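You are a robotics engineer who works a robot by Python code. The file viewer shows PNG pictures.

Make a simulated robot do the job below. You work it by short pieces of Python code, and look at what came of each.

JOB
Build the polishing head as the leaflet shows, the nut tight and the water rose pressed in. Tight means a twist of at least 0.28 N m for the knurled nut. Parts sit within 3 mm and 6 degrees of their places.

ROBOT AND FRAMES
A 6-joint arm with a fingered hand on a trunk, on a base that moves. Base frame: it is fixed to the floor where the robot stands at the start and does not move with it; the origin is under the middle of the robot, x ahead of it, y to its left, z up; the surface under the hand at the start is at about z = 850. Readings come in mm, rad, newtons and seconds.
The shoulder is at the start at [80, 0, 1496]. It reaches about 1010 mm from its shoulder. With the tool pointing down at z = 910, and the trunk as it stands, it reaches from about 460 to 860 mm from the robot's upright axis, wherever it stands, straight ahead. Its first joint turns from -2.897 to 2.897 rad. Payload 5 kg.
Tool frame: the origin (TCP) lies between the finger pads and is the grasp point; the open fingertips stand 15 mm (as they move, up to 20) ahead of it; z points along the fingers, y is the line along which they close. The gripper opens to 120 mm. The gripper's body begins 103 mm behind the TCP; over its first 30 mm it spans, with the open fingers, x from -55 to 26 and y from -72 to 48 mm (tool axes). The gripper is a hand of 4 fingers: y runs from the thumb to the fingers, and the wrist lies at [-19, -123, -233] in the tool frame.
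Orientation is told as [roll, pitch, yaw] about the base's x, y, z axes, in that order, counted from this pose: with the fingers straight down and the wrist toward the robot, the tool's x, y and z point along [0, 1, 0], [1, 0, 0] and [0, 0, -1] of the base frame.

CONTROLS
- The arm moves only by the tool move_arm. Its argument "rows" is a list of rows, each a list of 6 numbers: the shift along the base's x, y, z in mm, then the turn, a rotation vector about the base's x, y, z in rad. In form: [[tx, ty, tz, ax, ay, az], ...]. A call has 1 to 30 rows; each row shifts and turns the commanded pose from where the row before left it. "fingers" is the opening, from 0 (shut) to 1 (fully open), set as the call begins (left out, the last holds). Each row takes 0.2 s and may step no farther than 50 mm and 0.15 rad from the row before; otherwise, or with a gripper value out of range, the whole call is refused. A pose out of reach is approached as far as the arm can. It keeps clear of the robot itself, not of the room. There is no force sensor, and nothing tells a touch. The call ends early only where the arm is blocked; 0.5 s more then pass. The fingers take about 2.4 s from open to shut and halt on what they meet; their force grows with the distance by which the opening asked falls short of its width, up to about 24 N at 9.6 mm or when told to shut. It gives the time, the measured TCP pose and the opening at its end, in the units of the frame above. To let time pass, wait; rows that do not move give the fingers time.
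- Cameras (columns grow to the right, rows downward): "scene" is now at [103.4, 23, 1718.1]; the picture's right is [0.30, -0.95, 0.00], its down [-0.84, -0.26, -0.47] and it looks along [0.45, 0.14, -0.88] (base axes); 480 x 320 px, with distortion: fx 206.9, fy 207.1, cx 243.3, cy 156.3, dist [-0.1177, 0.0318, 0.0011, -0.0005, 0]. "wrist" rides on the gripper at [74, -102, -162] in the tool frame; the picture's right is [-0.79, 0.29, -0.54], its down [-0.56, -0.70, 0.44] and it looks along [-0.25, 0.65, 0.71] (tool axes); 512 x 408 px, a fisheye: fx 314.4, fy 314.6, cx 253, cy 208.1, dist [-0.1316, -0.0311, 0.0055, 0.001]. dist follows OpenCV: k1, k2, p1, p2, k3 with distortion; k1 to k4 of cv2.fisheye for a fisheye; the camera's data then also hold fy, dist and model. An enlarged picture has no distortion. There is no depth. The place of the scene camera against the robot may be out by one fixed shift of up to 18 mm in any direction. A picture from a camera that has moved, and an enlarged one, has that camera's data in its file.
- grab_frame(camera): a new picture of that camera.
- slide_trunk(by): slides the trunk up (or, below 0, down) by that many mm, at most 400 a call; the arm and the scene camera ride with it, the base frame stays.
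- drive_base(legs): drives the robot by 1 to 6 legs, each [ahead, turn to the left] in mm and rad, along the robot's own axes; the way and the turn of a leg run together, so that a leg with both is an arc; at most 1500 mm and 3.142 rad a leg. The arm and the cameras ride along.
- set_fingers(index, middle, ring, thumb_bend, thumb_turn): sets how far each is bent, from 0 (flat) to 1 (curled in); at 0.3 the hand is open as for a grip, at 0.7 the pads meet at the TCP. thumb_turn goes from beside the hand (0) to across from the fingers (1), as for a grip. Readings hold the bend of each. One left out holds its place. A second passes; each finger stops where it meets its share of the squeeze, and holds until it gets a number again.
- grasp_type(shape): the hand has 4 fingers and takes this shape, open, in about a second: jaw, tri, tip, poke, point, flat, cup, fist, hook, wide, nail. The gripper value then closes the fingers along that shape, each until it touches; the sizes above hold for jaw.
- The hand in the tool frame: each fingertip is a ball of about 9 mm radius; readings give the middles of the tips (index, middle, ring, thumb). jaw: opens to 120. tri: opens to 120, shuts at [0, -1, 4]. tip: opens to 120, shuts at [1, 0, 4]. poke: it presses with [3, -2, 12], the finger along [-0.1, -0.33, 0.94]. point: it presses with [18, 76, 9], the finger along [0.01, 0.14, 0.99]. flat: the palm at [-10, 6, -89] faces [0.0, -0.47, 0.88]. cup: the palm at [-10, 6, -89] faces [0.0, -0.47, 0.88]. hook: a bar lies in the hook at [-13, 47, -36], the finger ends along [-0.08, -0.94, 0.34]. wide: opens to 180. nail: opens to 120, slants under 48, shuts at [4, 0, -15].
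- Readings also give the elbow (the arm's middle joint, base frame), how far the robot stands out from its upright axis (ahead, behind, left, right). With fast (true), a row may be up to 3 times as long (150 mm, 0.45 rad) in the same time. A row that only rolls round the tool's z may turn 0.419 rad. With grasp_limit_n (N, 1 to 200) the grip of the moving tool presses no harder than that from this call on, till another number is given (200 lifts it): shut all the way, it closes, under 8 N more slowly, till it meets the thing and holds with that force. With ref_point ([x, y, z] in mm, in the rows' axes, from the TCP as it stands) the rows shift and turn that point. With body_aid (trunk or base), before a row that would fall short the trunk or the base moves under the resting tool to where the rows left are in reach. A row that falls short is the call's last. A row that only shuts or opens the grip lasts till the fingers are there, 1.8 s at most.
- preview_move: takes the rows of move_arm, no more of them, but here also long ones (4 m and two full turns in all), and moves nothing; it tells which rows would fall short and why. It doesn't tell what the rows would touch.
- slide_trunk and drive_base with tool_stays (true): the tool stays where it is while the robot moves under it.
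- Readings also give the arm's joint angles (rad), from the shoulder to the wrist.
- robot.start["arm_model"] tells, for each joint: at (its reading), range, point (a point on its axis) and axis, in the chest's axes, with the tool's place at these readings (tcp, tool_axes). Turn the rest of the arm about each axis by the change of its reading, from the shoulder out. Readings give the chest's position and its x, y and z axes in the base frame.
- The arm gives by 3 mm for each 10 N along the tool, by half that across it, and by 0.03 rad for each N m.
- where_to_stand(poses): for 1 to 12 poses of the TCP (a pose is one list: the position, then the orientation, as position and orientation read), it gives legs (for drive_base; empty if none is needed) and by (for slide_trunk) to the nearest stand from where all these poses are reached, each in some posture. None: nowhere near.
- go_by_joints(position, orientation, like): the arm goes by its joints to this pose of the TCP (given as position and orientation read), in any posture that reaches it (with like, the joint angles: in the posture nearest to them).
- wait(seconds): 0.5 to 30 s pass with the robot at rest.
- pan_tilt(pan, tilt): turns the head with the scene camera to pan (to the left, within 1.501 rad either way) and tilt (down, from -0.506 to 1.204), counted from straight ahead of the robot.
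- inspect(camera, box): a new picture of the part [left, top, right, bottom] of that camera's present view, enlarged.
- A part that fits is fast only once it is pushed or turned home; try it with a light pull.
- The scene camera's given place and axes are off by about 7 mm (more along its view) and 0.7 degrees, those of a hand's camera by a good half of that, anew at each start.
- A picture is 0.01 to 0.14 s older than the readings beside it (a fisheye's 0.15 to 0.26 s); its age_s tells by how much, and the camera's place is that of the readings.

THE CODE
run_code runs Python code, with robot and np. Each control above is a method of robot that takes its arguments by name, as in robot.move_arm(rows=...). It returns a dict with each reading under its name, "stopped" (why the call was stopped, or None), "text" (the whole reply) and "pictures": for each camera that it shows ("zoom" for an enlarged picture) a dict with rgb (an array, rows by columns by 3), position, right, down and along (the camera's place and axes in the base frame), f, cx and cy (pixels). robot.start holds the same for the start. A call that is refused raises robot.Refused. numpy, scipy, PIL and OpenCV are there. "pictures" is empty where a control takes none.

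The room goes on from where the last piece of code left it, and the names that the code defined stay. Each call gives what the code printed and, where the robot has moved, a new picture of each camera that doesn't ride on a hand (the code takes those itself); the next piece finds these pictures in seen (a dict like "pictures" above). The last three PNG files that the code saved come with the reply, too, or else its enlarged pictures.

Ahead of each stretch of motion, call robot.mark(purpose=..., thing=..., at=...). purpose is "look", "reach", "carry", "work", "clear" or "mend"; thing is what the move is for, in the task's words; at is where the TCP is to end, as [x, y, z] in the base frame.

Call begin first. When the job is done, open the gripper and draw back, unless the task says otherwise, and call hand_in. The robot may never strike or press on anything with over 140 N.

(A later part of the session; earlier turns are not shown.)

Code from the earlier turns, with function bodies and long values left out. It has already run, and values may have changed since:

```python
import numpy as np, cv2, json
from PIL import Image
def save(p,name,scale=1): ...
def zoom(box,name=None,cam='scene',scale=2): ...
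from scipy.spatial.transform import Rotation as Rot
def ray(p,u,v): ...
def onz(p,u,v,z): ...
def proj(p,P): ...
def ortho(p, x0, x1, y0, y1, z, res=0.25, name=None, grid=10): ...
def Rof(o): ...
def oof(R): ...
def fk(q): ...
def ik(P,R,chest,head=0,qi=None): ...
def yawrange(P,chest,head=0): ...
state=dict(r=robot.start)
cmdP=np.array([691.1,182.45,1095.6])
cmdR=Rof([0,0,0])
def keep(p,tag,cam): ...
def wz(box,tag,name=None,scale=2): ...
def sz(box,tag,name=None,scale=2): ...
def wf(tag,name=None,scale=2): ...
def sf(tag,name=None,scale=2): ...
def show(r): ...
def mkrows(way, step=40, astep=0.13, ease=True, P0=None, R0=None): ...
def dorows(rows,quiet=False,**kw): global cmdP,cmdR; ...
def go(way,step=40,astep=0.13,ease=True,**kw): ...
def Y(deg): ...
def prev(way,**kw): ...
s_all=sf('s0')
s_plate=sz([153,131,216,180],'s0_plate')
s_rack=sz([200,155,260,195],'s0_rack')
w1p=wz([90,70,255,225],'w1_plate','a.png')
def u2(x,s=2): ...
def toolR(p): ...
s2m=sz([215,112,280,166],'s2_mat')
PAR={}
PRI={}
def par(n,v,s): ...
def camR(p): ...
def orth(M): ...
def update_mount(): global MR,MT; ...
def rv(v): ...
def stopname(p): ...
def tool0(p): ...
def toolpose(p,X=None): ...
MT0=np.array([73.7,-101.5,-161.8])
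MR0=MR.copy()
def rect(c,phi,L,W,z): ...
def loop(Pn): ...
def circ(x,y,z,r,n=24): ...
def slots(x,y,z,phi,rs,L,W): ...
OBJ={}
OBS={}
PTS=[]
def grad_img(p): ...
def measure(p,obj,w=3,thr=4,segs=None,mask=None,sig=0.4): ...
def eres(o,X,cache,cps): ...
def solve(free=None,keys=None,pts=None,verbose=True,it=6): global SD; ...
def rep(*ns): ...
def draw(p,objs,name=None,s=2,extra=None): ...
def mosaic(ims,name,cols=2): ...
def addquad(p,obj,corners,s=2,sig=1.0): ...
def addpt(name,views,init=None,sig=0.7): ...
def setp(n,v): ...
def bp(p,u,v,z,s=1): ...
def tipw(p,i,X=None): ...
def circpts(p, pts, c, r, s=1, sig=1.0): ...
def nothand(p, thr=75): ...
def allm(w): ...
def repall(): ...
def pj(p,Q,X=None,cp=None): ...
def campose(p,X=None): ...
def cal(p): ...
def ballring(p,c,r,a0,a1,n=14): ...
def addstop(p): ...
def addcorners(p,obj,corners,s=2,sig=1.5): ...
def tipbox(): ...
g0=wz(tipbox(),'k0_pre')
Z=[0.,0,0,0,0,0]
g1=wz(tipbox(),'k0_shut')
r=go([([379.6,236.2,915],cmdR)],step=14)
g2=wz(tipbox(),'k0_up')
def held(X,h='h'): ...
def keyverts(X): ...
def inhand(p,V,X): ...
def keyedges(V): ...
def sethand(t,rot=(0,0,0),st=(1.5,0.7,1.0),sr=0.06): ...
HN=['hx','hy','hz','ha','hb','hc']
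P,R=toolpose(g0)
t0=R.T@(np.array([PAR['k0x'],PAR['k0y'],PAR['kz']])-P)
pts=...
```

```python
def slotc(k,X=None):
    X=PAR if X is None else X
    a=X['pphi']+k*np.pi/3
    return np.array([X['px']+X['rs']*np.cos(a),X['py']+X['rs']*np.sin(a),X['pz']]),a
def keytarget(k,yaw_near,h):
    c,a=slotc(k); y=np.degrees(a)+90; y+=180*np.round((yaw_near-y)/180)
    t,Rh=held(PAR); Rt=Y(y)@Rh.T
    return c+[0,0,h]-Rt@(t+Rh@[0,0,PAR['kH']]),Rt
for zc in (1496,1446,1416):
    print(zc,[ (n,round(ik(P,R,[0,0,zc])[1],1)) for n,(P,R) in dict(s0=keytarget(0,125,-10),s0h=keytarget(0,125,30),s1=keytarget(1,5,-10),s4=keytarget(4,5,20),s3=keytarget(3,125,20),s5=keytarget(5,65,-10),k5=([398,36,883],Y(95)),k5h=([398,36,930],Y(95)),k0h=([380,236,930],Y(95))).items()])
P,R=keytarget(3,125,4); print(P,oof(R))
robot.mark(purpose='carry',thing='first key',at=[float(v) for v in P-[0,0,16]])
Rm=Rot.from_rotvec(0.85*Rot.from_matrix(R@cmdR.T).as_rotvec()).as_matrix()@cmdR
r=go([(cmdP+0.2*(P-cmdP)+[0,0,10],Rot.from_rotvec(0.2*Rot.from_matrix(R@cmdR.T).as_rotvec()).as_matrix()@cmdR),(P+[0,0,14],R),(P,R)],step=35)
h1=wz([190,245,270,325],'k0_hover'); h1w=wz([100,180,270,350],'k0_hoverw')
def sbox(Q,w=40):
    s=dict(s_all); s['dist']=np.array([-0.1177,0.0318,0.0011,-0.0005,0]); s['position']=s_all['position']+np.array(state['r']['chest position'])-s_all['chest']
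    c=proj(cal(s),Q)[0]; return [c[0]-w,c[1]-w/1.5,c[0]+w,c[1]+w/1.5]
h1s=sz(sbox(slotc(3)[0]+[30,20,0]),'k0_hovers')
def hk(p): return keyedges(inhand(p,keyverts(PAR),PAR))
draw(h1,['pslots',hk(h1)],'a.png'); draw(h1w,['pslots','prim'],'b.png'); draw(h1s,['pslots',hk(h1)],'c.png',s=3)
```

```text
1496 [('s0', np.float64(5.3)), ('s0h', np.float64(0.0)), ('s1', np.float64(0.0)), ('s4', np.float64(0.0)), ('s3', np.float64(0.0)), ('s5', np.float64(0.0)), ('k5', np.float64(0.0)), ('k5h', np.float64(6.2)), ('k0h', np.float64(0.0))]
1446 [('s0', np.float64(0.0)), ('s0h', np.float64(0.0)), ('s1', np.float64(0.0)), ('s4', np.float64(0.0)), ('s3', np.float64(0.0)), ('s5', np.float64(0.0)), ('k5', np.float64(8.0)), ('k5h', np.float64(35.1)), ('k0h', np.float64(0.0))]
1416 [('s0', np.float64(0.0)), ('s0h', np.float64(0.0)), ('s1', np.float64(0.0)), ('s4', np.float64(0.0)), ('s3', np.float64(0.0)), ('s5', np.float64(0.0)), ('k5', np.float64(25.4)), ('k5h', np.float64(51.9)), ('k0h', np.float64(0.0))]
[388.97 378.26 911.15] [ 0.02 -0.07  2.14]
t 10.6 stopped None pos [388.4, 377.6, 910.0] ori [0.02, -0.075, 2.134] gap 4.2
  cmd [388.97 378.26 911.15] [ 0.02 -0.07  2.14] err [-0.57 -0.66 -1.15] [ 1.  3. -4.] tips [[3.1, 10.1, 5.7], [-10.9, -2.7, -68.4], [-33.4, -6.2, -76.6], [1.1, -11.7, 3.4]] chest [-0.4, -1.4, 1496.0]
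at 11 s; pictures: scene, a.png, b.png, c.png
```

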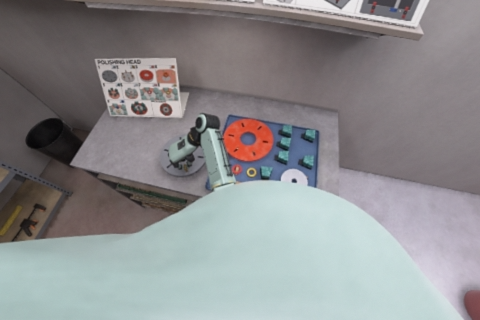

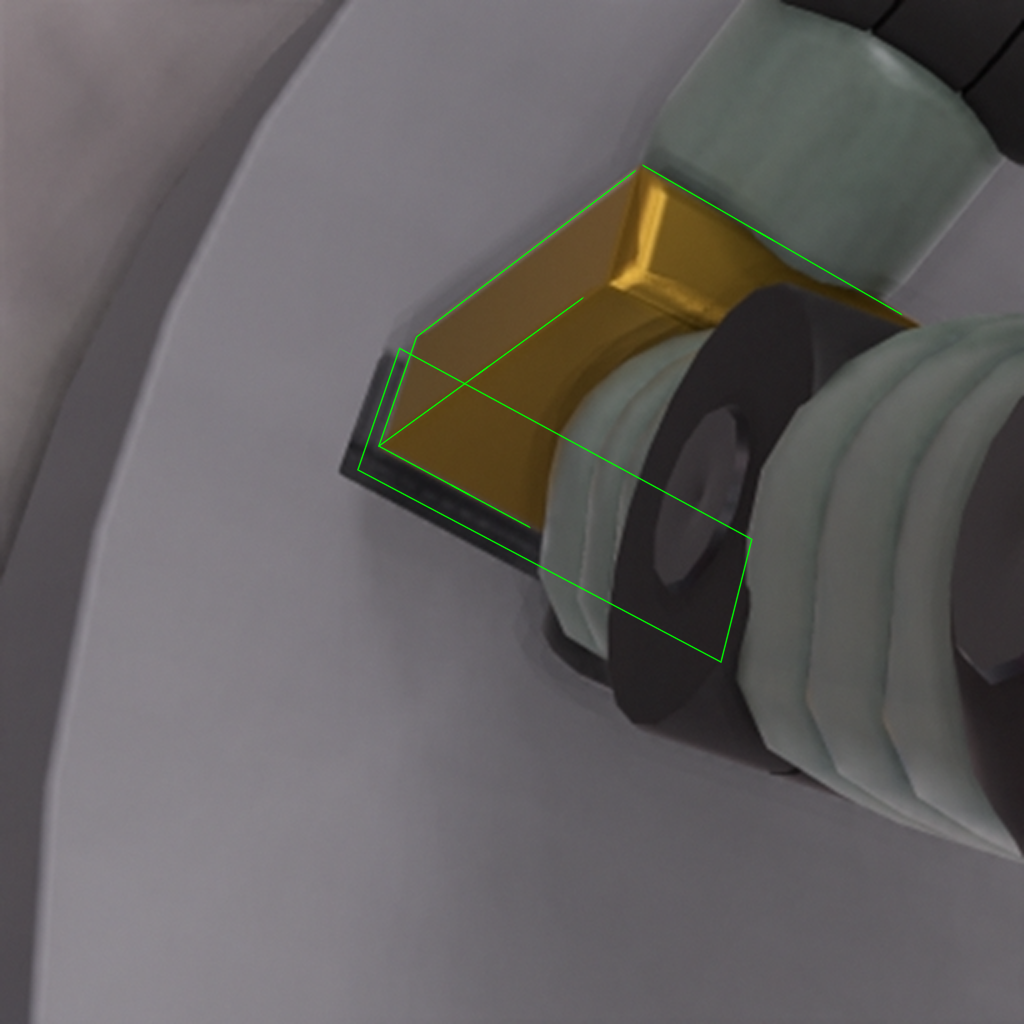

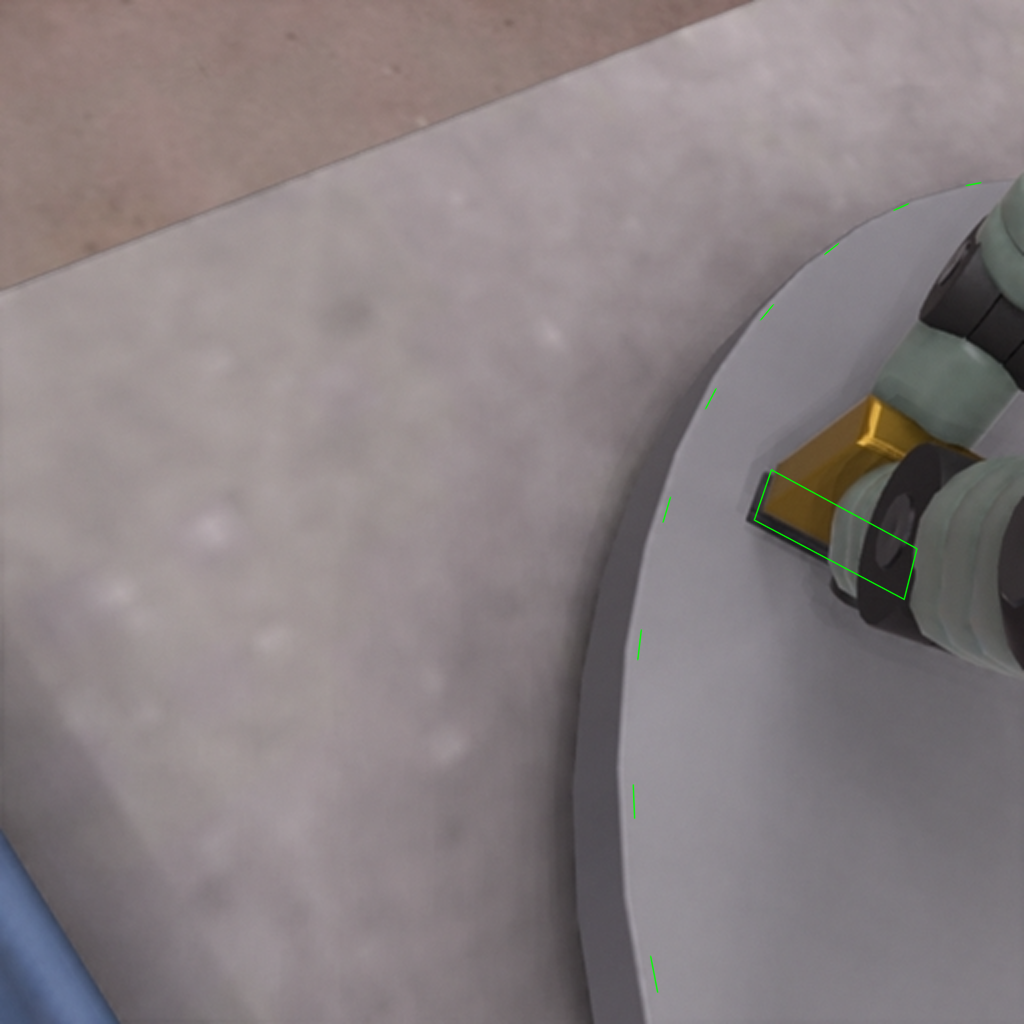

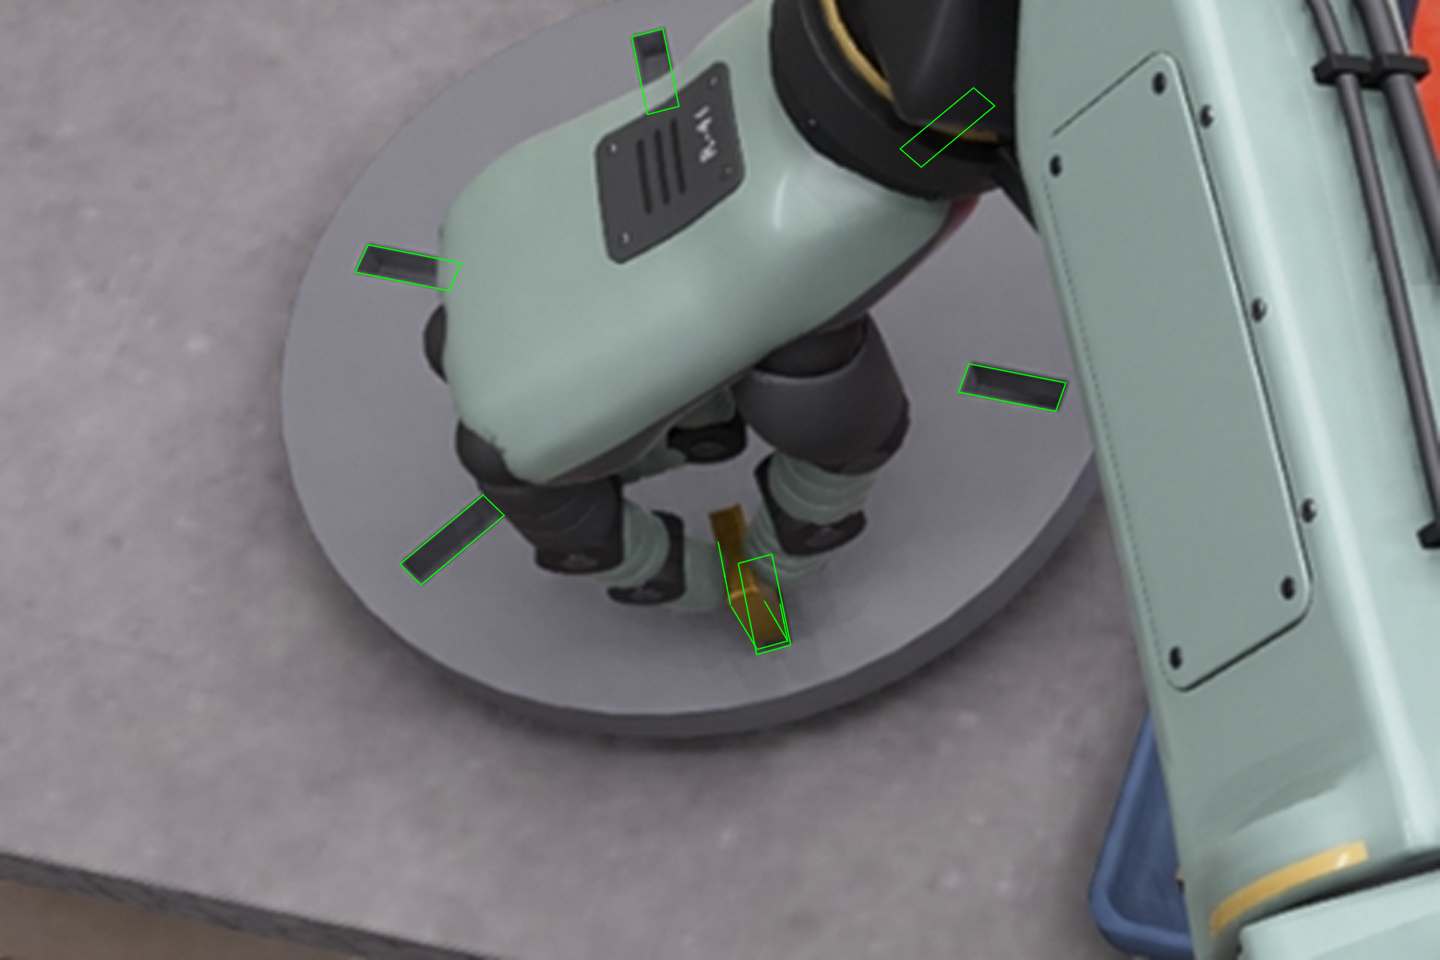

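```python
def campose(p,X=None):
    X=PAR if X is None else X
    if p['cam']=='wrist':
        P,R=toolpose(p,X)
        return P+R@(MT0+np.array([X['wx'],X['wy'],X['wz']])), R@MR0@rv([X['wa'],X['wb'],X['wc']]), X['wf']
    P=np.array(p['position'])+np.array([X['sx'],X['sy'],X['sz']]); R=rv([X['sa'],X['sb'],X['sc']])@orth(camR(p))
    s='c'+stopname(p)
    if s+'x' in X:
        P=P+np.array([X[s+'x'],X[s+'y'],X[s+'z']]); R=rv([X[s+'a'],X[s+'b'],X[s+'c']])@R
    return P,R,X['sf']
def addstop(p):
    s=stopname(p)
    if p['cam']=='wrist' and s+'x' not in PAR:
        for n in 'xyz': par(s+n,0,0.45)
        for n in 'abc': par(s+n,0,0.0016)
    if p['cam']=='scene' and 'c'+s+'x' not in PAR:
        for n,v in zip('xyz',(0.7,0.7,0.3)): par('c'+s+n,0,v)
        for n,v in zip('abc',(0.0003,0.0003,0.001)): par('c'+s+n,0,v)
def SN(p): 
    addstop(p); return [('c' if p['cam']=='scene' else '')+stopname(p)+n for n in 'xyzabc']
print(h1s['position'],s_all['position'],h1s['along']-s_all['along'])
h1t=sz([150,105,330,215],'s3_tray','c.png')
h1t2=sz([235,150,315,203],'s3_nut')
del OBS[(g2['i'],'hk')]
OBJ['hk']=lambda X: keyedges(inhand(h1,keyverts(X),X))
def keyedges_s(V):
    def part(a,b,f0,f1): return [V[a]+f0*(V[b]-V[a]),V[a]+f1*(V[b]-V[a])]
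    return np.array([part(0,2,0,1),part(0,4,0,0.5),part(0,4,0.5,1),part(4,5,0,1),part(1,5,0.5,1),part(1,5,0,0.5),part(2,3,0,1),part(3,7,0,0.4)])
OBJ['hks']=lambda X: keyedges_s(inhand(h1,keyverts(X),X))
addstop(h1); addstop(h1s)
pts=[(h1,lambda X: OBJ['pslots'](X)[15,0],u2((339,471)),1.0),(h1,lambda X: OBJ['pslots'](X)[12,0],u2((384,352)),1.0)]
print([pj(h1,f(PAR)) *2 for _,f,_,_ in pts])
draw(h1s,['hks'],s=6)[1000-200:1400,1200:1800].shape
Image.fromarray(cv2.resize(h1s['rgb'][150:240,200:300],None,fx=10,fy=10,interpolation=cv2.INTER_CUBIC)).save('a.png')
```

```text
[ 103.2   22.1 1718.1] [ 103.4   23.  1718.1] [0. 0. 0.]
[array([[398.59, 347.33]]), array([[356.88, 468.88]])]
at 11 s; pictures: c.png, a.png
```

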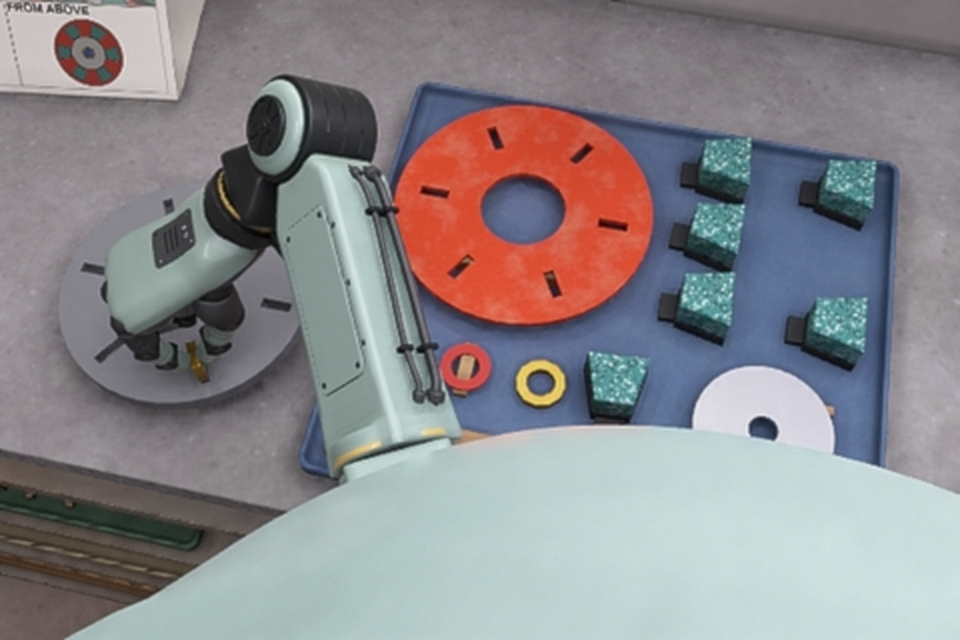

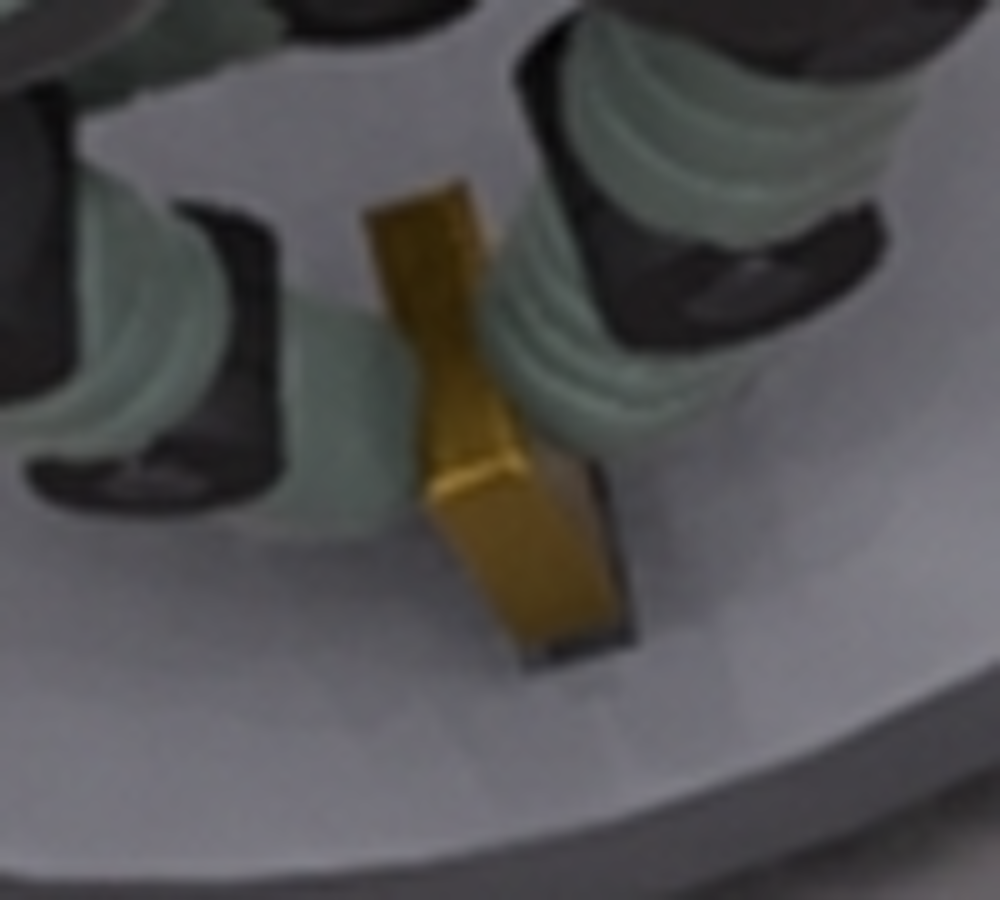

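```python
PTS+= [(h1,lambda X: OBJ['pslots'](X)[12,0],u2((339,471)),1.0),(h1,lambda X: OBJ['pslots'](X)[15,0],u2((384,352)),1.0)]
PTS[-2],PTS[-1]=(h1,PTS[-1][1],u2((339,471)),1.0),(h1,PTS[-2][1],u2((384,352)),1.0)
print([pj(h1,f(PAR))*2 for _,f,_,_ in PTS[-2:]])
if np.linalg.norm(pj(h1,PTS[-2][1](PAR))[0]-PTS[-2][2])>30:
    PTS[-2],PTS[-1]=(h1,PTS[-1][1],PTS[-2][2],1.0),(h1,PTS[-2][1],PTS[-1][2],1.0)
kp=[(h1s,lambda X,j=j: inhand(h1,keyverts(X),X)[j],u2(uv,10)+[200,150],0.5) for j,uv in ((4,(362,212)),(5,(468,180)),(0,(424,500)),(1,(530,470)),(2,(524,652)),(3,(622,622)))]
kp+=[(h1s,PTS[-2][1],u2((640,645),10)+[200,150],0.3),(h1s,PTS[-1][1],u2((527,675),10)+[200,150],0.3)]
kp+=[(h1,lambda X,j=j: inhand(h1,keyverts(X),X)[j],u2(uv),1.5) for j,uv in ((0,(641,165)),(1,(608,283)),(2,(415,337)),(3,(378,446)))]
for p in (s_plate,s_rack,s2m): addstop(p)
measure(h1s,'pslots',2,segs=[1+4*0-1][:0]+[3,4,6,7,8,10,11,16,17,18,19]); measure(h1s,'prim',2,segs=range(9,27))
solve(HN+SN(h1)+SN(h1s),[(h1s['i'],'pslots'),(h1s['i'],'prim')],PTS[-2:]+kp)
measure(h1,'hk',3,thr=2); measure(h1,'pslots',3,segs=[15,14,12],mask=np.tile(np.arange(512)<255,(512,1))&np.tile((np.arange(512)>185)[:,None],(1,512))); measure(h1,'prim',3,thr=2); measure(h1w,'prim',3,thr=2,segs=range(14,28))
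PTS+=kp
solve(verbose=False); repall(); rep(*HN,'kH','kL','kT'); rep(*SN(h1)); rep(*SN(h1s))
def keyerr(p,k):
    V=inhand(p,keyverts(PAR),PAR); c,a=slotc(k); b=V[[2,3,6,7]].mean(0); top=V[[0,1,4,5]].mean(0); ax=V[2]-V[6]
    u=np.array([np.cos(a),np.sin(a),0]); v=np.array([-u[1],u[0],0])
    dy=(np.arctan2(ax[1],ax[0])-a+np.pi/2)%np.pi-np.pi/2
    print('bottom-slot: along %.2f across %.2f height %.2f | lean along %.3f across %.3f yaw %.3f'%((b-c)@u,(b-c)@v,(b-c)[2],(top-b)@u/PAR['kH'],(top-b)@v/PAR['kH'],dy))
    return b,c,(top-b)/np.linalg.norm(top-b),dy
keyerr(h1,3)
print(np.round([pj(p,f(PAR))[0]-uv for p,f,uv,s in PTS[-14:]],1).tolist())
draw(h1,['pslots','hk','prim'],'a.png'); draw(h1s,['pslots','hks','prim'],'b.png',s=3)
```

```text
[array([[398.59, 347.33]]), array([[356.88, 468.88]])]
k0_hovers/pslots:29,0.19 k0_hovers/prim:18,0.10
pts [[0.9, 0.7], [-0.5, -0.7], [0.2, -0.5], [-0.1, -0.3], [0.5, 0.4], [0.3, 0.3], [-0.5, 0.1], [-0.1, 0.2], [0.0, 0.2], [-0.0, 0.4], [0.3, 0.3], [0.6, -0.8], [-0.7, -0.0], [0.1, 0.6]]
px=459.01(0.65)  py=426.31(0.58)  pz=879.72(0.83)  pphi=0.6149(0.0021)  rs=84.86(0.15)  sL=26.69(0.08)  sW=8.72(0.05)  pR=111.59(0.19)
mx=632.30(0.45)  my=163.29(0.52)  mz=877.81(0.86)  mphi=0.6158(0.0021)  mL=27.41(0.13)  mW=9.36(0.08)  mR=120.89(0.21)  mr=39.81(0.08)
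wx=-0.75(0.47)  wy=0.47(0.50)  wz=0.80(0.84)  wa=-0.0012(0.0015)  wb=-0.0061(0.0015)  wc=-0.0014(0.0016)
sx=-2.36(1.75)  sy=-2.82(1.39)  sz=-0.18(2.55)  sa=-0.0000(0.0010)  sb=-0.0031(0.0011)  sc=0.0040(0.0021)
hx=-1.10(0.42)  hy=-0.44(0.42)  hz=0.99(0.76)  ha=0.0796(0.0086)  hb=-0.0071(0.0051)  hc=-0.0557(0.0048)  kH=27.08(0.34)  kL=25.72(0.11)  kT=7.65(0.06)
s10.6x=0.12(0.38)  s10.6y=0.44(0.36)  s10.6z=0.33(0.35)  s10.6a=0.0004(0.0015)  s10.6b=0.0001(0.0016)  s10.6c=0.0028(0.0014)
cs10.6x=-0.13(0.49)  cs10.6y=0.28(0.49)  cs10.6z=-0.10(0.28)  cs10.6a=-0.0000(0.0003)  cs10.6b=0.0001(0.0003)  cs10.6c=-0.0000(0.0008)
bottom-slot: along -0.16 across -0.37 height 3.23 | lean along -0.010 across -0.004 yaw 0.008
[[-0.4, 1.0], [-1.5, -0.4], [0.3, -0.8], [-0.2, -0.4], [0.2, 0.0], [-0.1, 0.1], [-0.5, -0.0], [-0.4, 0.1], [0.1, 0.1], [0.0, 0.3], [1.6, 1.4], [1.6, -1.0], [-0.9, 1.5], [-0.3, 0.9]]
at 11 s; pictures: a.png, b.png
```

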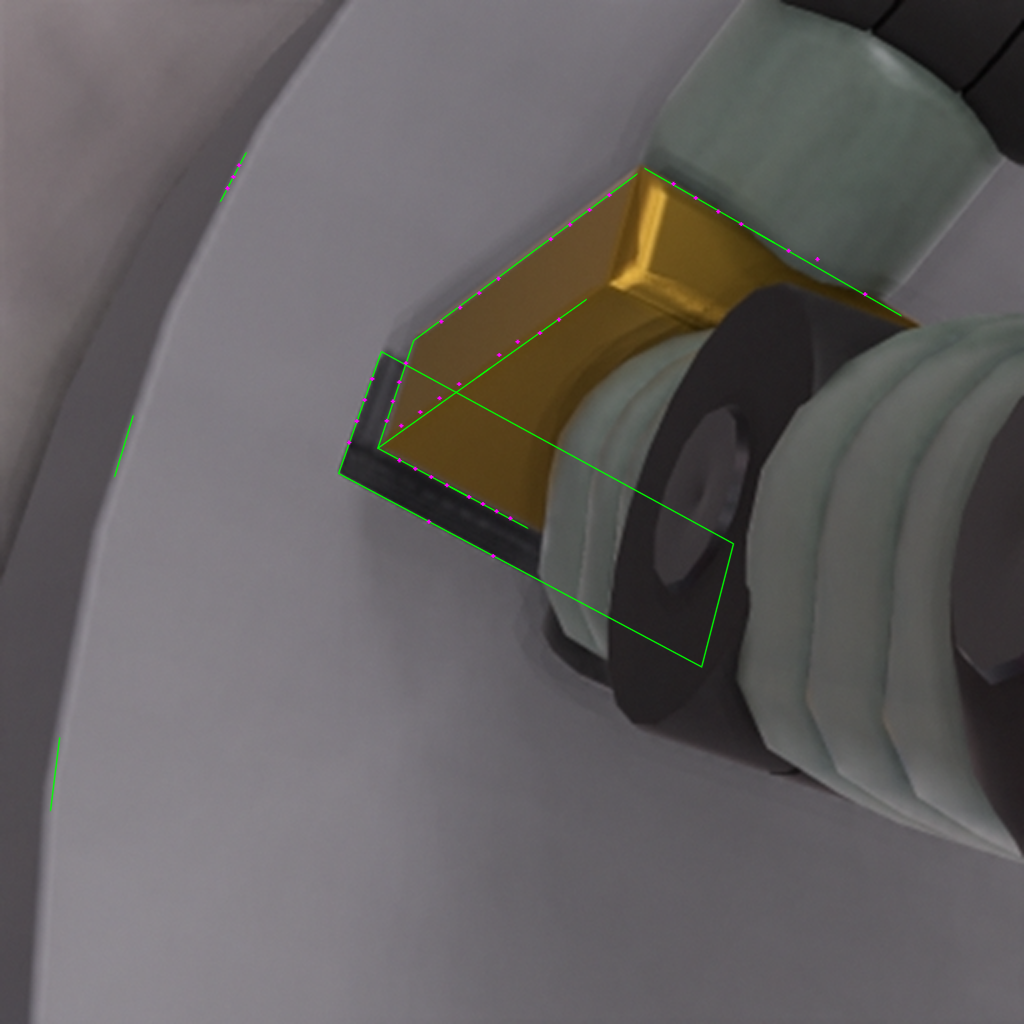

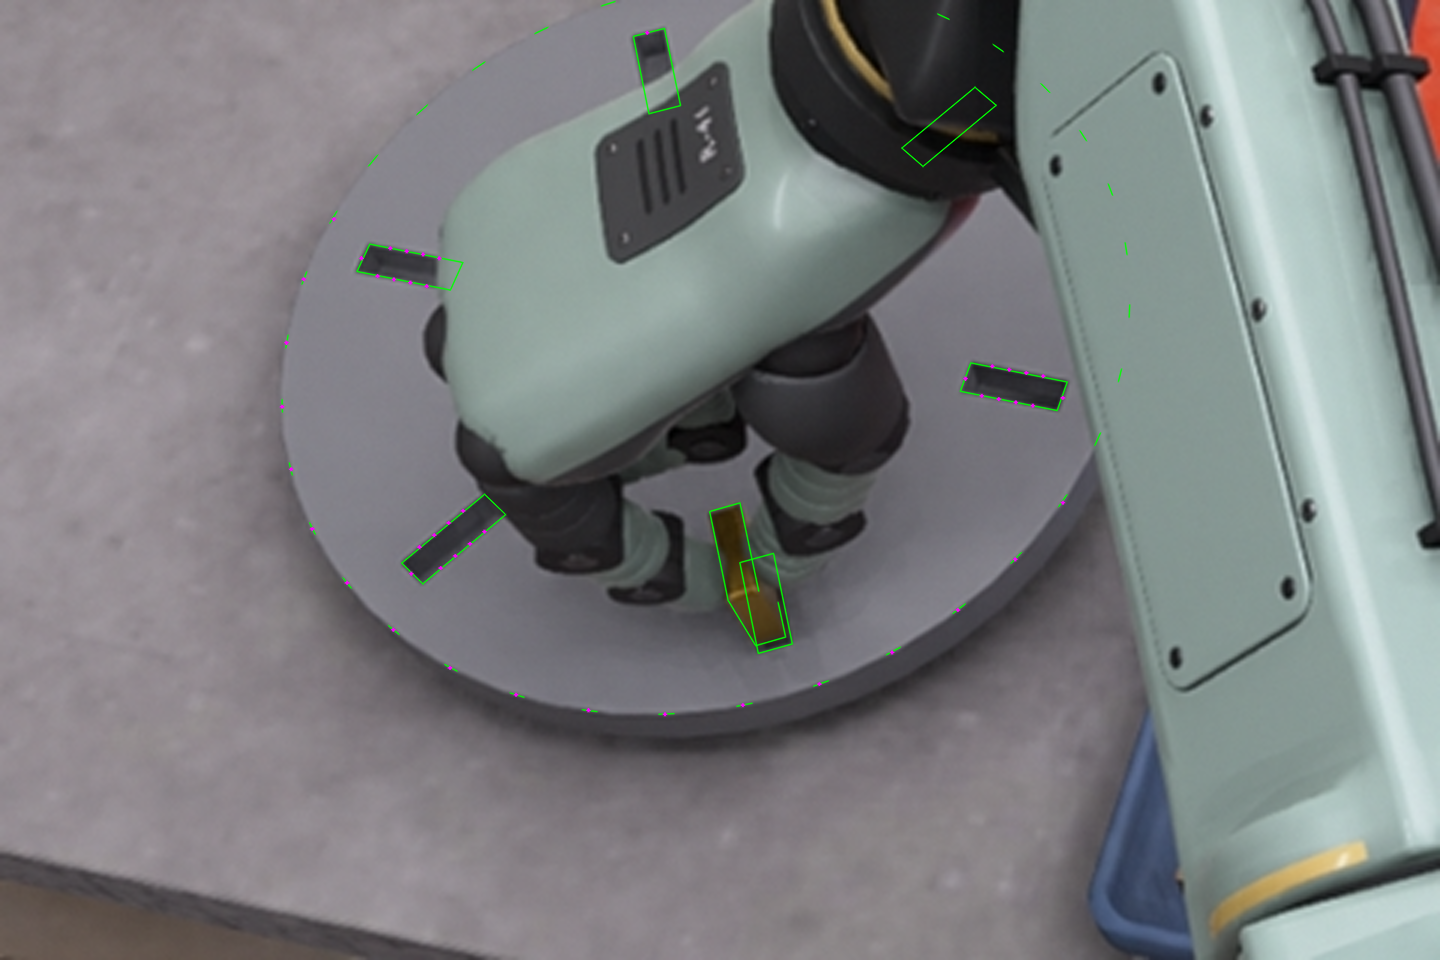

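```python
def depth_of(p,top,bot,z,s=2):
    A=bp(p,top[0],top[1],z,s); o,d=ray(cal(p),*u2(bot,s))
    t=((A-o)[:2]@d[:2])/(d[:2]@d[:2]); return z-(o+t*d)[2]
print('slot depth',depth_of(w1p,(684,772),(666,797),PAR['pz']),depth_of(w1p,(377,580),(361,612),PAR['pz']),depth_of(w1p,(628,262),(615,290),PAR['pz']))
def keyfix(p,k):
    b,c,up,dy=keyerr(p,k)
    w=np.cross(up,[0,0,1.])+[0,0,-dy]; Rc=rv(w)
    P,R=toolpose(p)
    # shift of the TCP that puts the key's lower end over the slot at the same height
    d=np.r_[(c-b)[:2],0]+(b-P)-Rc@(b-P)
    return d,Rc,(b-c)[2]
d,Rc,h=keyfix(h1,3); print(d,h)
P1=cmdP+d; R1=Rc@cmdR
r=dorows(mkrows([(P1-[0,0,0.8],R1)])+[[0,0,-1.5,0,0,0]]*4)
i1=wz([190,245,270,325],'k0_in')
draw(i1,['pslots',hk(i1)],'a.png')
```

```text
slot depth 12.051496548948649 12.869804892984348 10.877082421863065
bottom-slot: along -0.16 across -0.37 height 3.23 | lean along -0.010 across -0.004 yaw 0.008
[-0.07 -0.64 -0.01] 3.22846807315193
t 11.9 stopped None pos [389.5, 377.4, 903.0] ori [0.007, -0.079, 2.137] gap 4.2
  cmd [388.9  377.62 904.34] [ 0.01 -0.08  2.13] err [ 0.6  -0.22 -1.34] [ 2. -1.  6.] tips [[3.1, 10.1, 5.7], [-10.9, -2.7, -68.4], [-33.4, -6.2, -76.6], [1.1, -11.7, 3.4]] chest [-0.1, 0.0, 1497.0]
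at 12 s; pictures: scene, a.png
```

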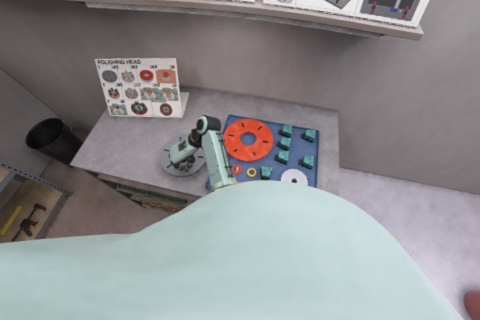

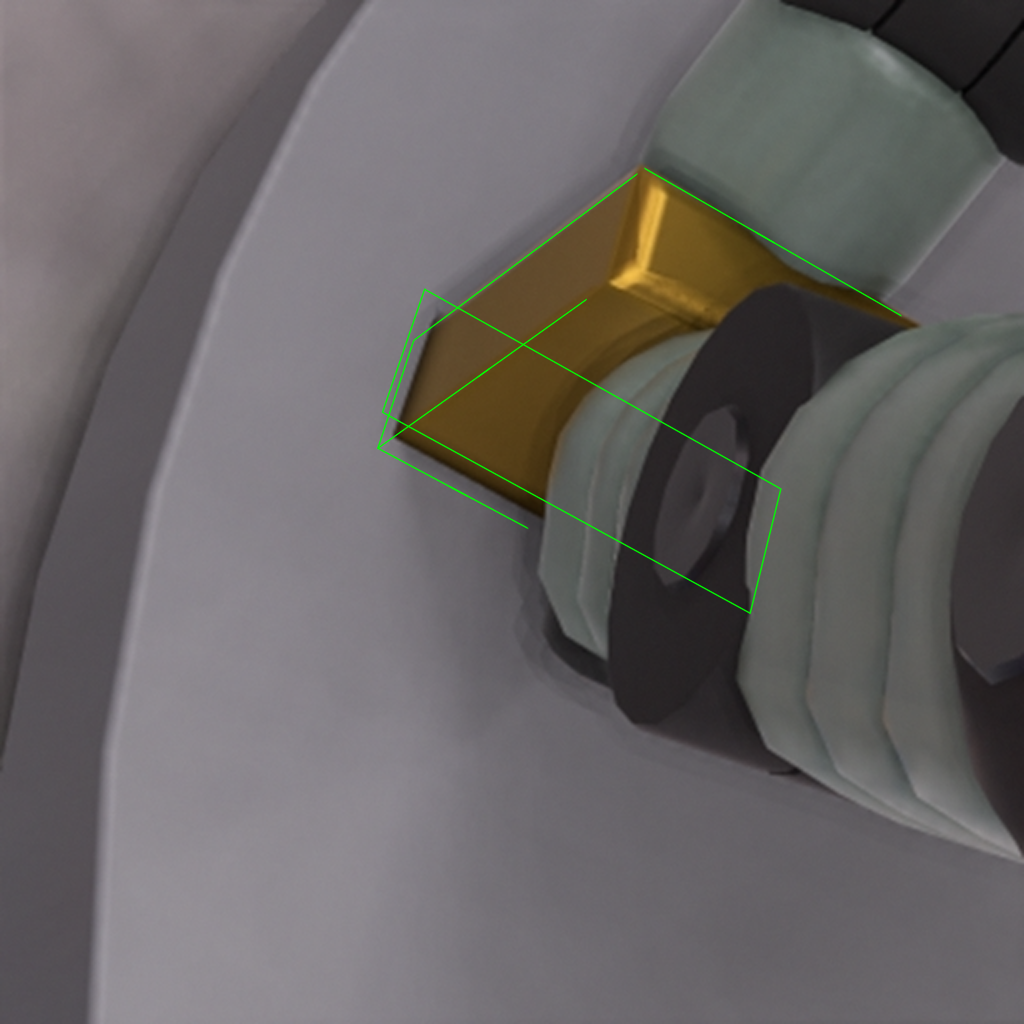

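```python
r=dorows([[0,0,-2.8,0,0,0]]*3)
i2=wz([190,245,270,325],'k0_seat')
robot.mark(purpose='clear',thing='first key',at=[float(cmdP[0]),float(cmdP[1]),925])
r=dorows([Z],fingers=0.17)
i3=wz([190,245,270,325],'k0_open')
mosaic([i2['rgb'],i3['rgb']],'a.png')
```

```text
t 12.8 stopped None pos [390.0, 376.7, 897.4] ori [0.006, -0.079, 2.134] gap 4.5
  cmd [388.9  377.62 895.94] [ 0.01 -0.08  2.13] err [ 1.1  -0.92  1.46] [ 3. -2.  3.] tips [[3.1, 10.1, 5.7], [-11.4, -3.4, -68.8], [-33.2, -4.3, -77.0], [-0.5, -10.4, 3.3]] chest [-0.6, -1.0, 1496.0]
t 14.5 stopped None pos [389.5, 377.6, 896.2] ori [0.004, -0.075, 2.136] gap 24.3
  cmd [388.9  377.62 895.94] [ 0.01 -0.08  2.13] err [ 0.6  -0.02  0.26] [ 0. -6.  5.] tips [[2.4, 18.0, 4.9], [-10.7, -5.2, -57.7], [-32.9, -7.7, -66.5], [0.3, -22.5, 3.2]] chest [-0.7, -0.5, 1495.9]
at 15 s; pictures: scene, a.png
```

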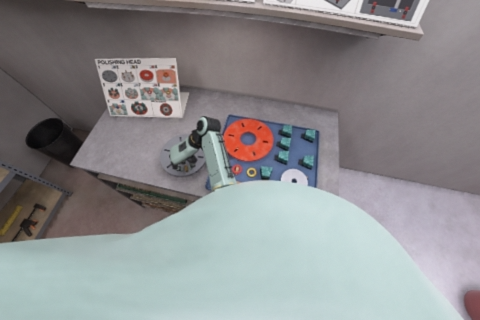

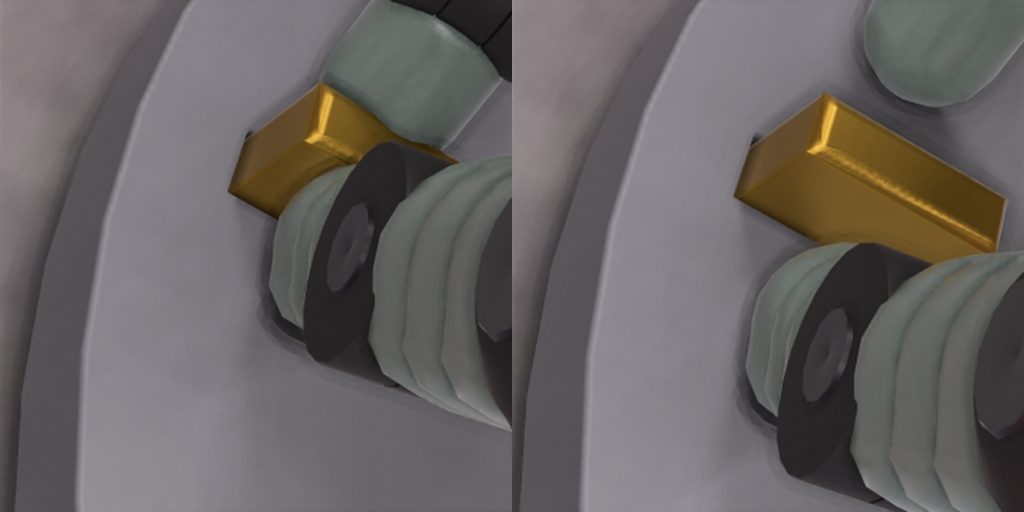

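```python
print('key height over plate',depth_of(i3,(296,152),(223,197),PAR['pz']+16,s=1))
rep('k1x','k1y','k2x','k2y','k3x','k3y','kz','k0p','k1p','k2p')
def freeze():
    # keep the last fit as the prior of later small fits
    pass
# the first key's observations belong to its own grip: rename its in-hand parameters
for n in 'xyzabc': PAR['g0'+n]=PAR['h'+n]; PRI['g0'+n]=PRI['h'+n]
def inhand(p,V,X,h='h'):
    t,R=held(X,h); P,Rt=toolpose(p,X)
    return (V@R.T+t)@Rt.T+P
H0=h1
OBJ['hk']=lambda X: keyedges(inhand(H0,keyverts(X),X,'g0'))
OBJ['hks']=lambda X: keyedges_s(inhand(H0,keyverts(X),X,'g0'))
js=[4,5,0,1,2,3,None,None,0,1,2,3]
for i,j in enumerate(js):
    if j is not None:
        p,f,uv,s=PTS[-12+i]; PTS[-12+i]=(p,lambda X,j=j: inhand(H0,keyverts(X),X,'g0')[j],uv,s)
RH=rv([0.075,0,-0.05])
def interp(R0,R1,f): return rv(f*Rot.from_matrix(R1@R0.T).as_rotvec())@R0
def arc(P1,R1,zc,up=12,down=12,n=8,P0=None,R0=None):
    # rise, curve over at height zc, come down straight for the last 'down' mm
    P0=cmdP if P0 is None else P0; R0=cmdR if R0 is None else R0
    A=P0+[0,0,up]; D=np.array(P1)+[0,0,down]
    zz=max(zc+(zc-(A[2]+D[2])/2)/3,max(A[2],D[2]))
    B=np.r_[A[:2],zz]; C=np.r_[D[:2],zz]; way=[(A,R0)] if up>0 else []
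    for t in np.linspace(0,1,n+1)[1:]:
        Q=(1-t)**3*A+3*t*(1-t)**2*B+3*t*t*(1-t)*C+t**3*D
        way.append((Q,interp(R0,R1,3*t*t-2*t**3)))
    if down>0: way.append((np.array(P1,float),R1))
    return way
def rowsv(way,vmax=42,amax=0.135,v0=7,v1=4,acc=0.55):
    # rows along a path, slow near both ends (step grows with the distance from an end)
    Ps=[cmdP]+[np.array(w[0],float) for w in way]; Rs=[cmdR]+[w[1] for w in way]
    P_=[];R_=[]
    for i in range(len(way)):
        w=Rot.from_matrix(Rs[i+1]@Rs[i].T).as_rotvec(); m=int(max(np.linalg.norm(Ps[i+1]-Ps[i])/0.5,np.linalg.norm(w)/0.004,1))
        for f in np.arange(m)/m: P_.append(Ps[i]+f*(Ps[i+1]-Ps[i])); R_.append((i,f,w))
    P_.append(Ps[-1]); R_.append((len(way)-1,1.0,w)); P_=np.array(P_)
    dl=np.linalg.norm(np.diff(P_,axis=0),axis=1)
    da=np.array([np.linalg.norm(R_[j][2])*((R_[j+1][1] if R_[j+1][0]==R_[j][0] else 1)-R_[j][1]) for j in range(len(dl))])
    e=np.maximum(dl,da*vmax/amax); s=np.cumsum(e)-e/2
    v=np.minimum(vmax,np.minimum(v0+acc*1.3*s,v1+acc*(e.sum()-s)))
    T=np.r_[0,np.cumsum(e/v)]; n=max(1,int(np.ceil(T[-1]))); rows=[]; P=cmdP; R=cmdR
    for x in np.linspace(0,T[-1],n+1)[1:]:
        j=min(np.searchsorted(T,x-1e-9),len(P_)-1); i,f,w=R_[j]; Rn=rv(f*w)@Rs[i]
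        rows.append([float(a) for a in np.r_[P_[j]-P,Rot.from_matrix(Rn@R.T).as_rotvec()]]); P=P_[j]; R=Rn
    return rows
def flow(way,vmax=42,v0=7,v1=4,**kw): return dorows(rowsv(way,vmax=vmax,v0=v0,v1=v1),**kw)
def rackkey(k):
    if k<4: return np.array([PAR['k%dx'%k],PAR['k%dy'%k],PAR['kz']])
    a=np.array([PAR['k1x'],PAR['k1y']]); b=np.array([PAR['k3x'],PAR['k3y']])
    return np.r_[b+(b-a)/2*(k-3),PAR['kz']]
def keypickpose(k,yaw=95.4):
    R=Y(yaw)@RH.T
    return rackkey(k)-R@np.array([0.3,-0.6,0.8]),R
def keypick(k,name):
    P,R=keypickpose(k)
    robot.mark(purpose='reach',thing=name,at=[float(v) for v in P])
    flow(arc(P,R,930,up=18,down=18))
    return wz(tipbox(),'k%d_pre'%k)
g0=keypick(1,'second key')
sk=sz(sbox(slotc(3)[0]+[30,20,0]),'k0_done','b.png',3)
draw(g0,['key1',ballring(g0,tipw(g0,0),9,0,360,30),ballring(g0,tipw(g0,3),9,0,360,30)],'a.png')
```

```text
key height over plate 15.554540041326959
k1x=383.23(0.39)  k1y=195.32(0.39)  k2x=386.89(0.38)  k2y=155.45(0.37)  k3x=390.36(0.41)  k3y=115.82(0.39)  kz=883.34(0.89)  k0p=0.0949(0.0073)  k1p=0.0990(0.0075)  k2p=0.0946(0.0070)
t 16.9 stopped None pos [384.2, 196.3, 884.7] ori [0.001, -0.076, 1.619] gap 22.6
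  cmd [383.51 195.87 884.18] [ 0.   -0.07  1.61] err [0.69 0.43 0.52] [ 1. -1.  4.] tips [[2.4, 18.0, 4.9], [-10.5, -3.7, -56.4], [-32.9, -7.7, -66.5], [1.1, -20.0, 2.6]] chest [-0.7, -0.8, 1496.0]
at 17 s; pictures: scene, b.png, a.png
```

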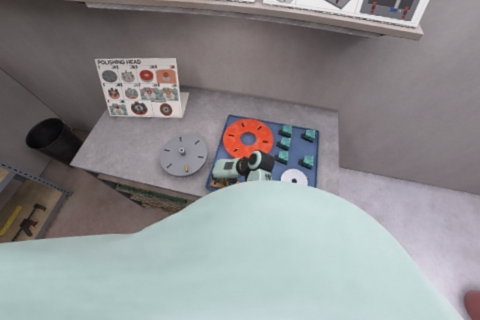

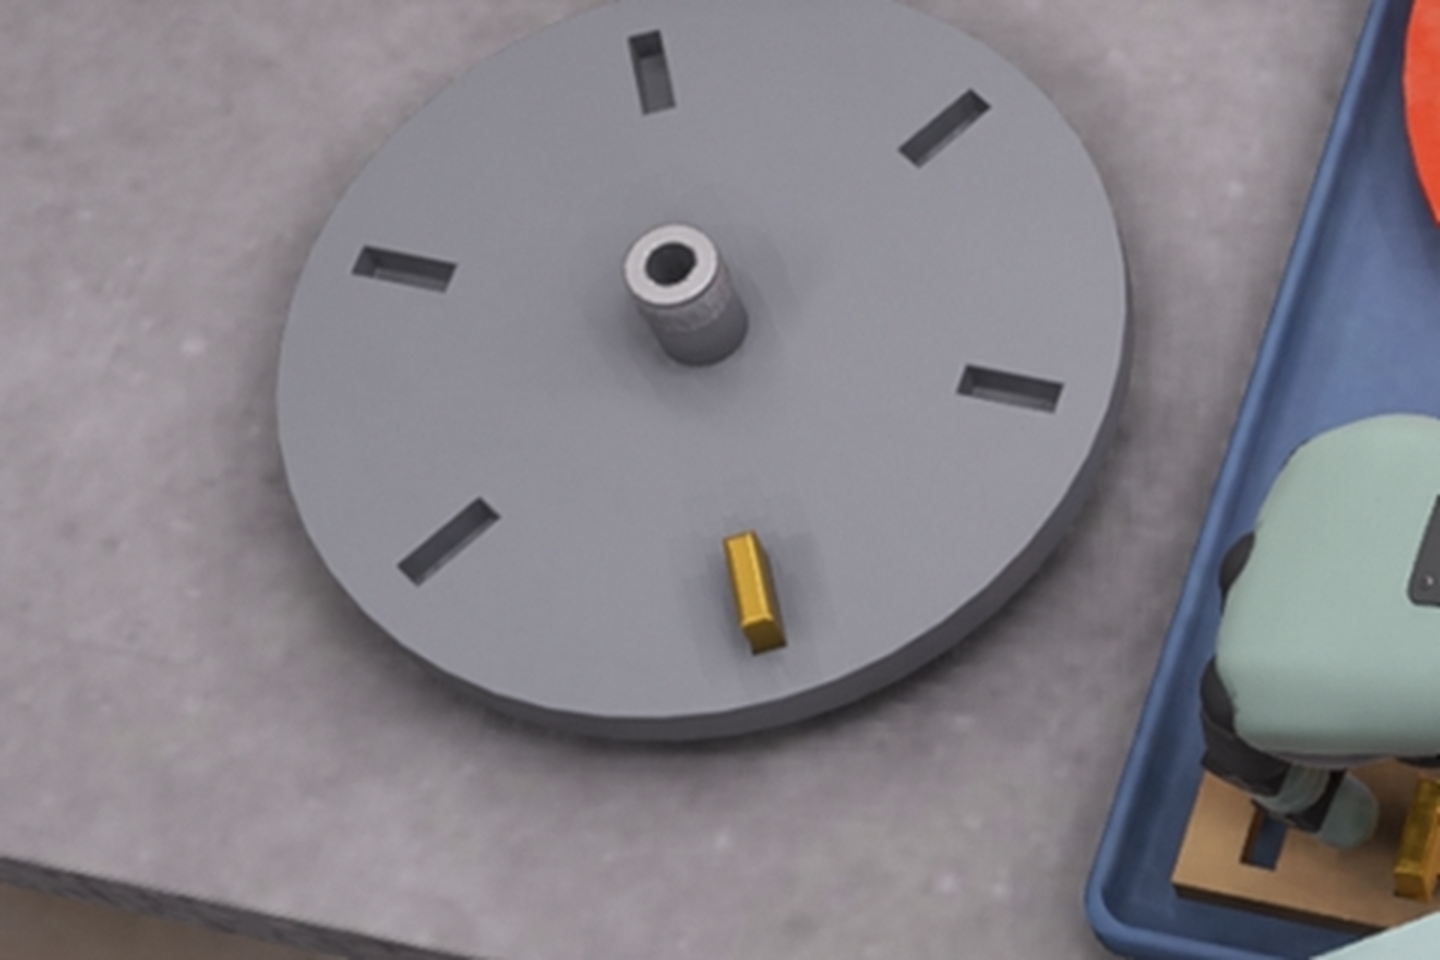

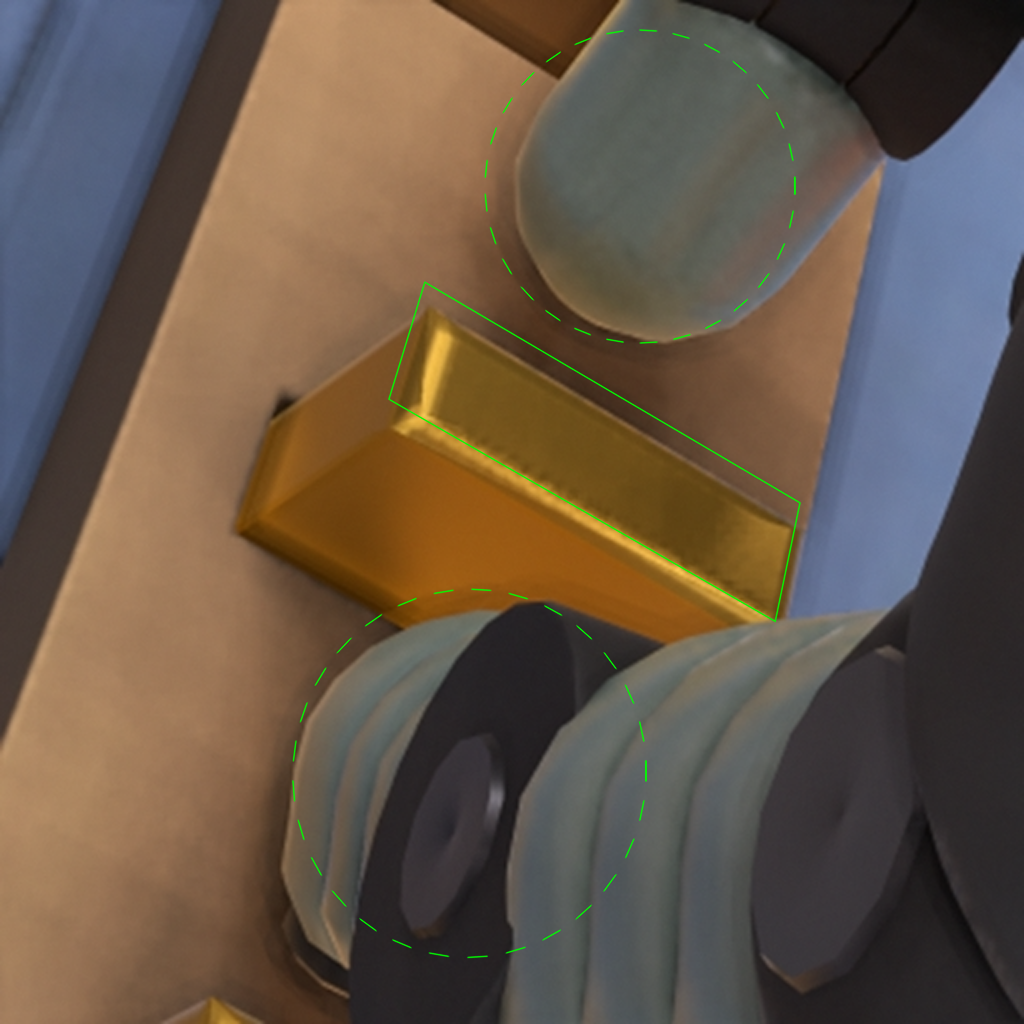

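```python
def keygrab(k,g,corners):
    global HT0
    addstop(g); n0=len(PTS); addcorners(g,'key%d'%k,corners)
    solve(SN(g)+(['k%dx'%k,'k%dy'%k] if k>=4 else []),[],PTS[n0:],verbose=False)
    P,R=toolpose(g); t0=R.T@(np.array([PAR['k%dx'%k],PAR['k%dy'%k],PAR['kz']])-P); print('key in tool',t0)
    r=dorows([Z],fingers=0.0,grasp_limit_n=12)
    sethand([t0[0]-0.2,-0.45,t0[2]],(0.075,0,-0.05),st=(0.7,0.5,0.5),sr=0.03)
    return wz(tipbox(),'k%d_shut'%k)
HB=[190,245,270,325]
def keycarry(slot,yaw,name,zc=935,h=4.5):
    P,R=keytarget(slot,yaw,h)
    robot.mark(purpose='carry',thing=name,at=[float(v) for v in P-[0,0,h+11]])
    flow(arc(P,R,zc,up=22,down=8),v0=5,v1=3)
    a=wz(HB,'hover%d'%slot); b=wz([60,130,270,400],'hoverw%d'%slot); c=sz(sbox(np.array([PAR['px'],PAR['py'],PAR['pz']])),'hovers%d'%slot)
    draw(a,['pslots',hk(a)],'a.png'); draw(b,['pslots','prim'],'b.png'); draw(c,['pslots',hk(a)],'c.png',s=3)
    return a,b,c
g1=keygrab(1,g0,[(429,303),(390,427),(800,524)])
h1,h1w,h1s=keycarry(2,65,'second key')
```

```text
key in tool [-0.02 -1.71  1.61]
t 18.6 stopped None pos [385.1, 195.9, 885.1] ori [-0.001, -0.074, 1.619] gap 4.2
  cmd [383.51 195.87 884.18] [ 0.   -0.07  1.61] err [1.59 0.03 0.92] [-1. -3.  4.] tips [[3.3, 7.9, 4.0], [-10.9, -4.6, -62.2], [-32.9, -8.0, -71.3], [0.0, -13.9, 3.7]] chest [-0.3, -0.7, 1495.9]
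t 21.5 stopped None pos [382.3, 461.8, 912.6] ori [0.002, -0.075, 1.088] gap 3.1
  cmd [381.92 462.25 912.94] [ 0.   -0.07  1.09] err [ 0.38 -0.45 -0.34] [ 0.  0. -0.] tips [[3.3, 7.9, 4.0], [-10.7, -2.8, -69.6], [-33.4, -4.7, -77.9], [1.2, -13.2, 2.7]] chest [0.9, -1.2, 1494.5]
at 22 s; pictures: scene, a.png, b.png, c.png
```

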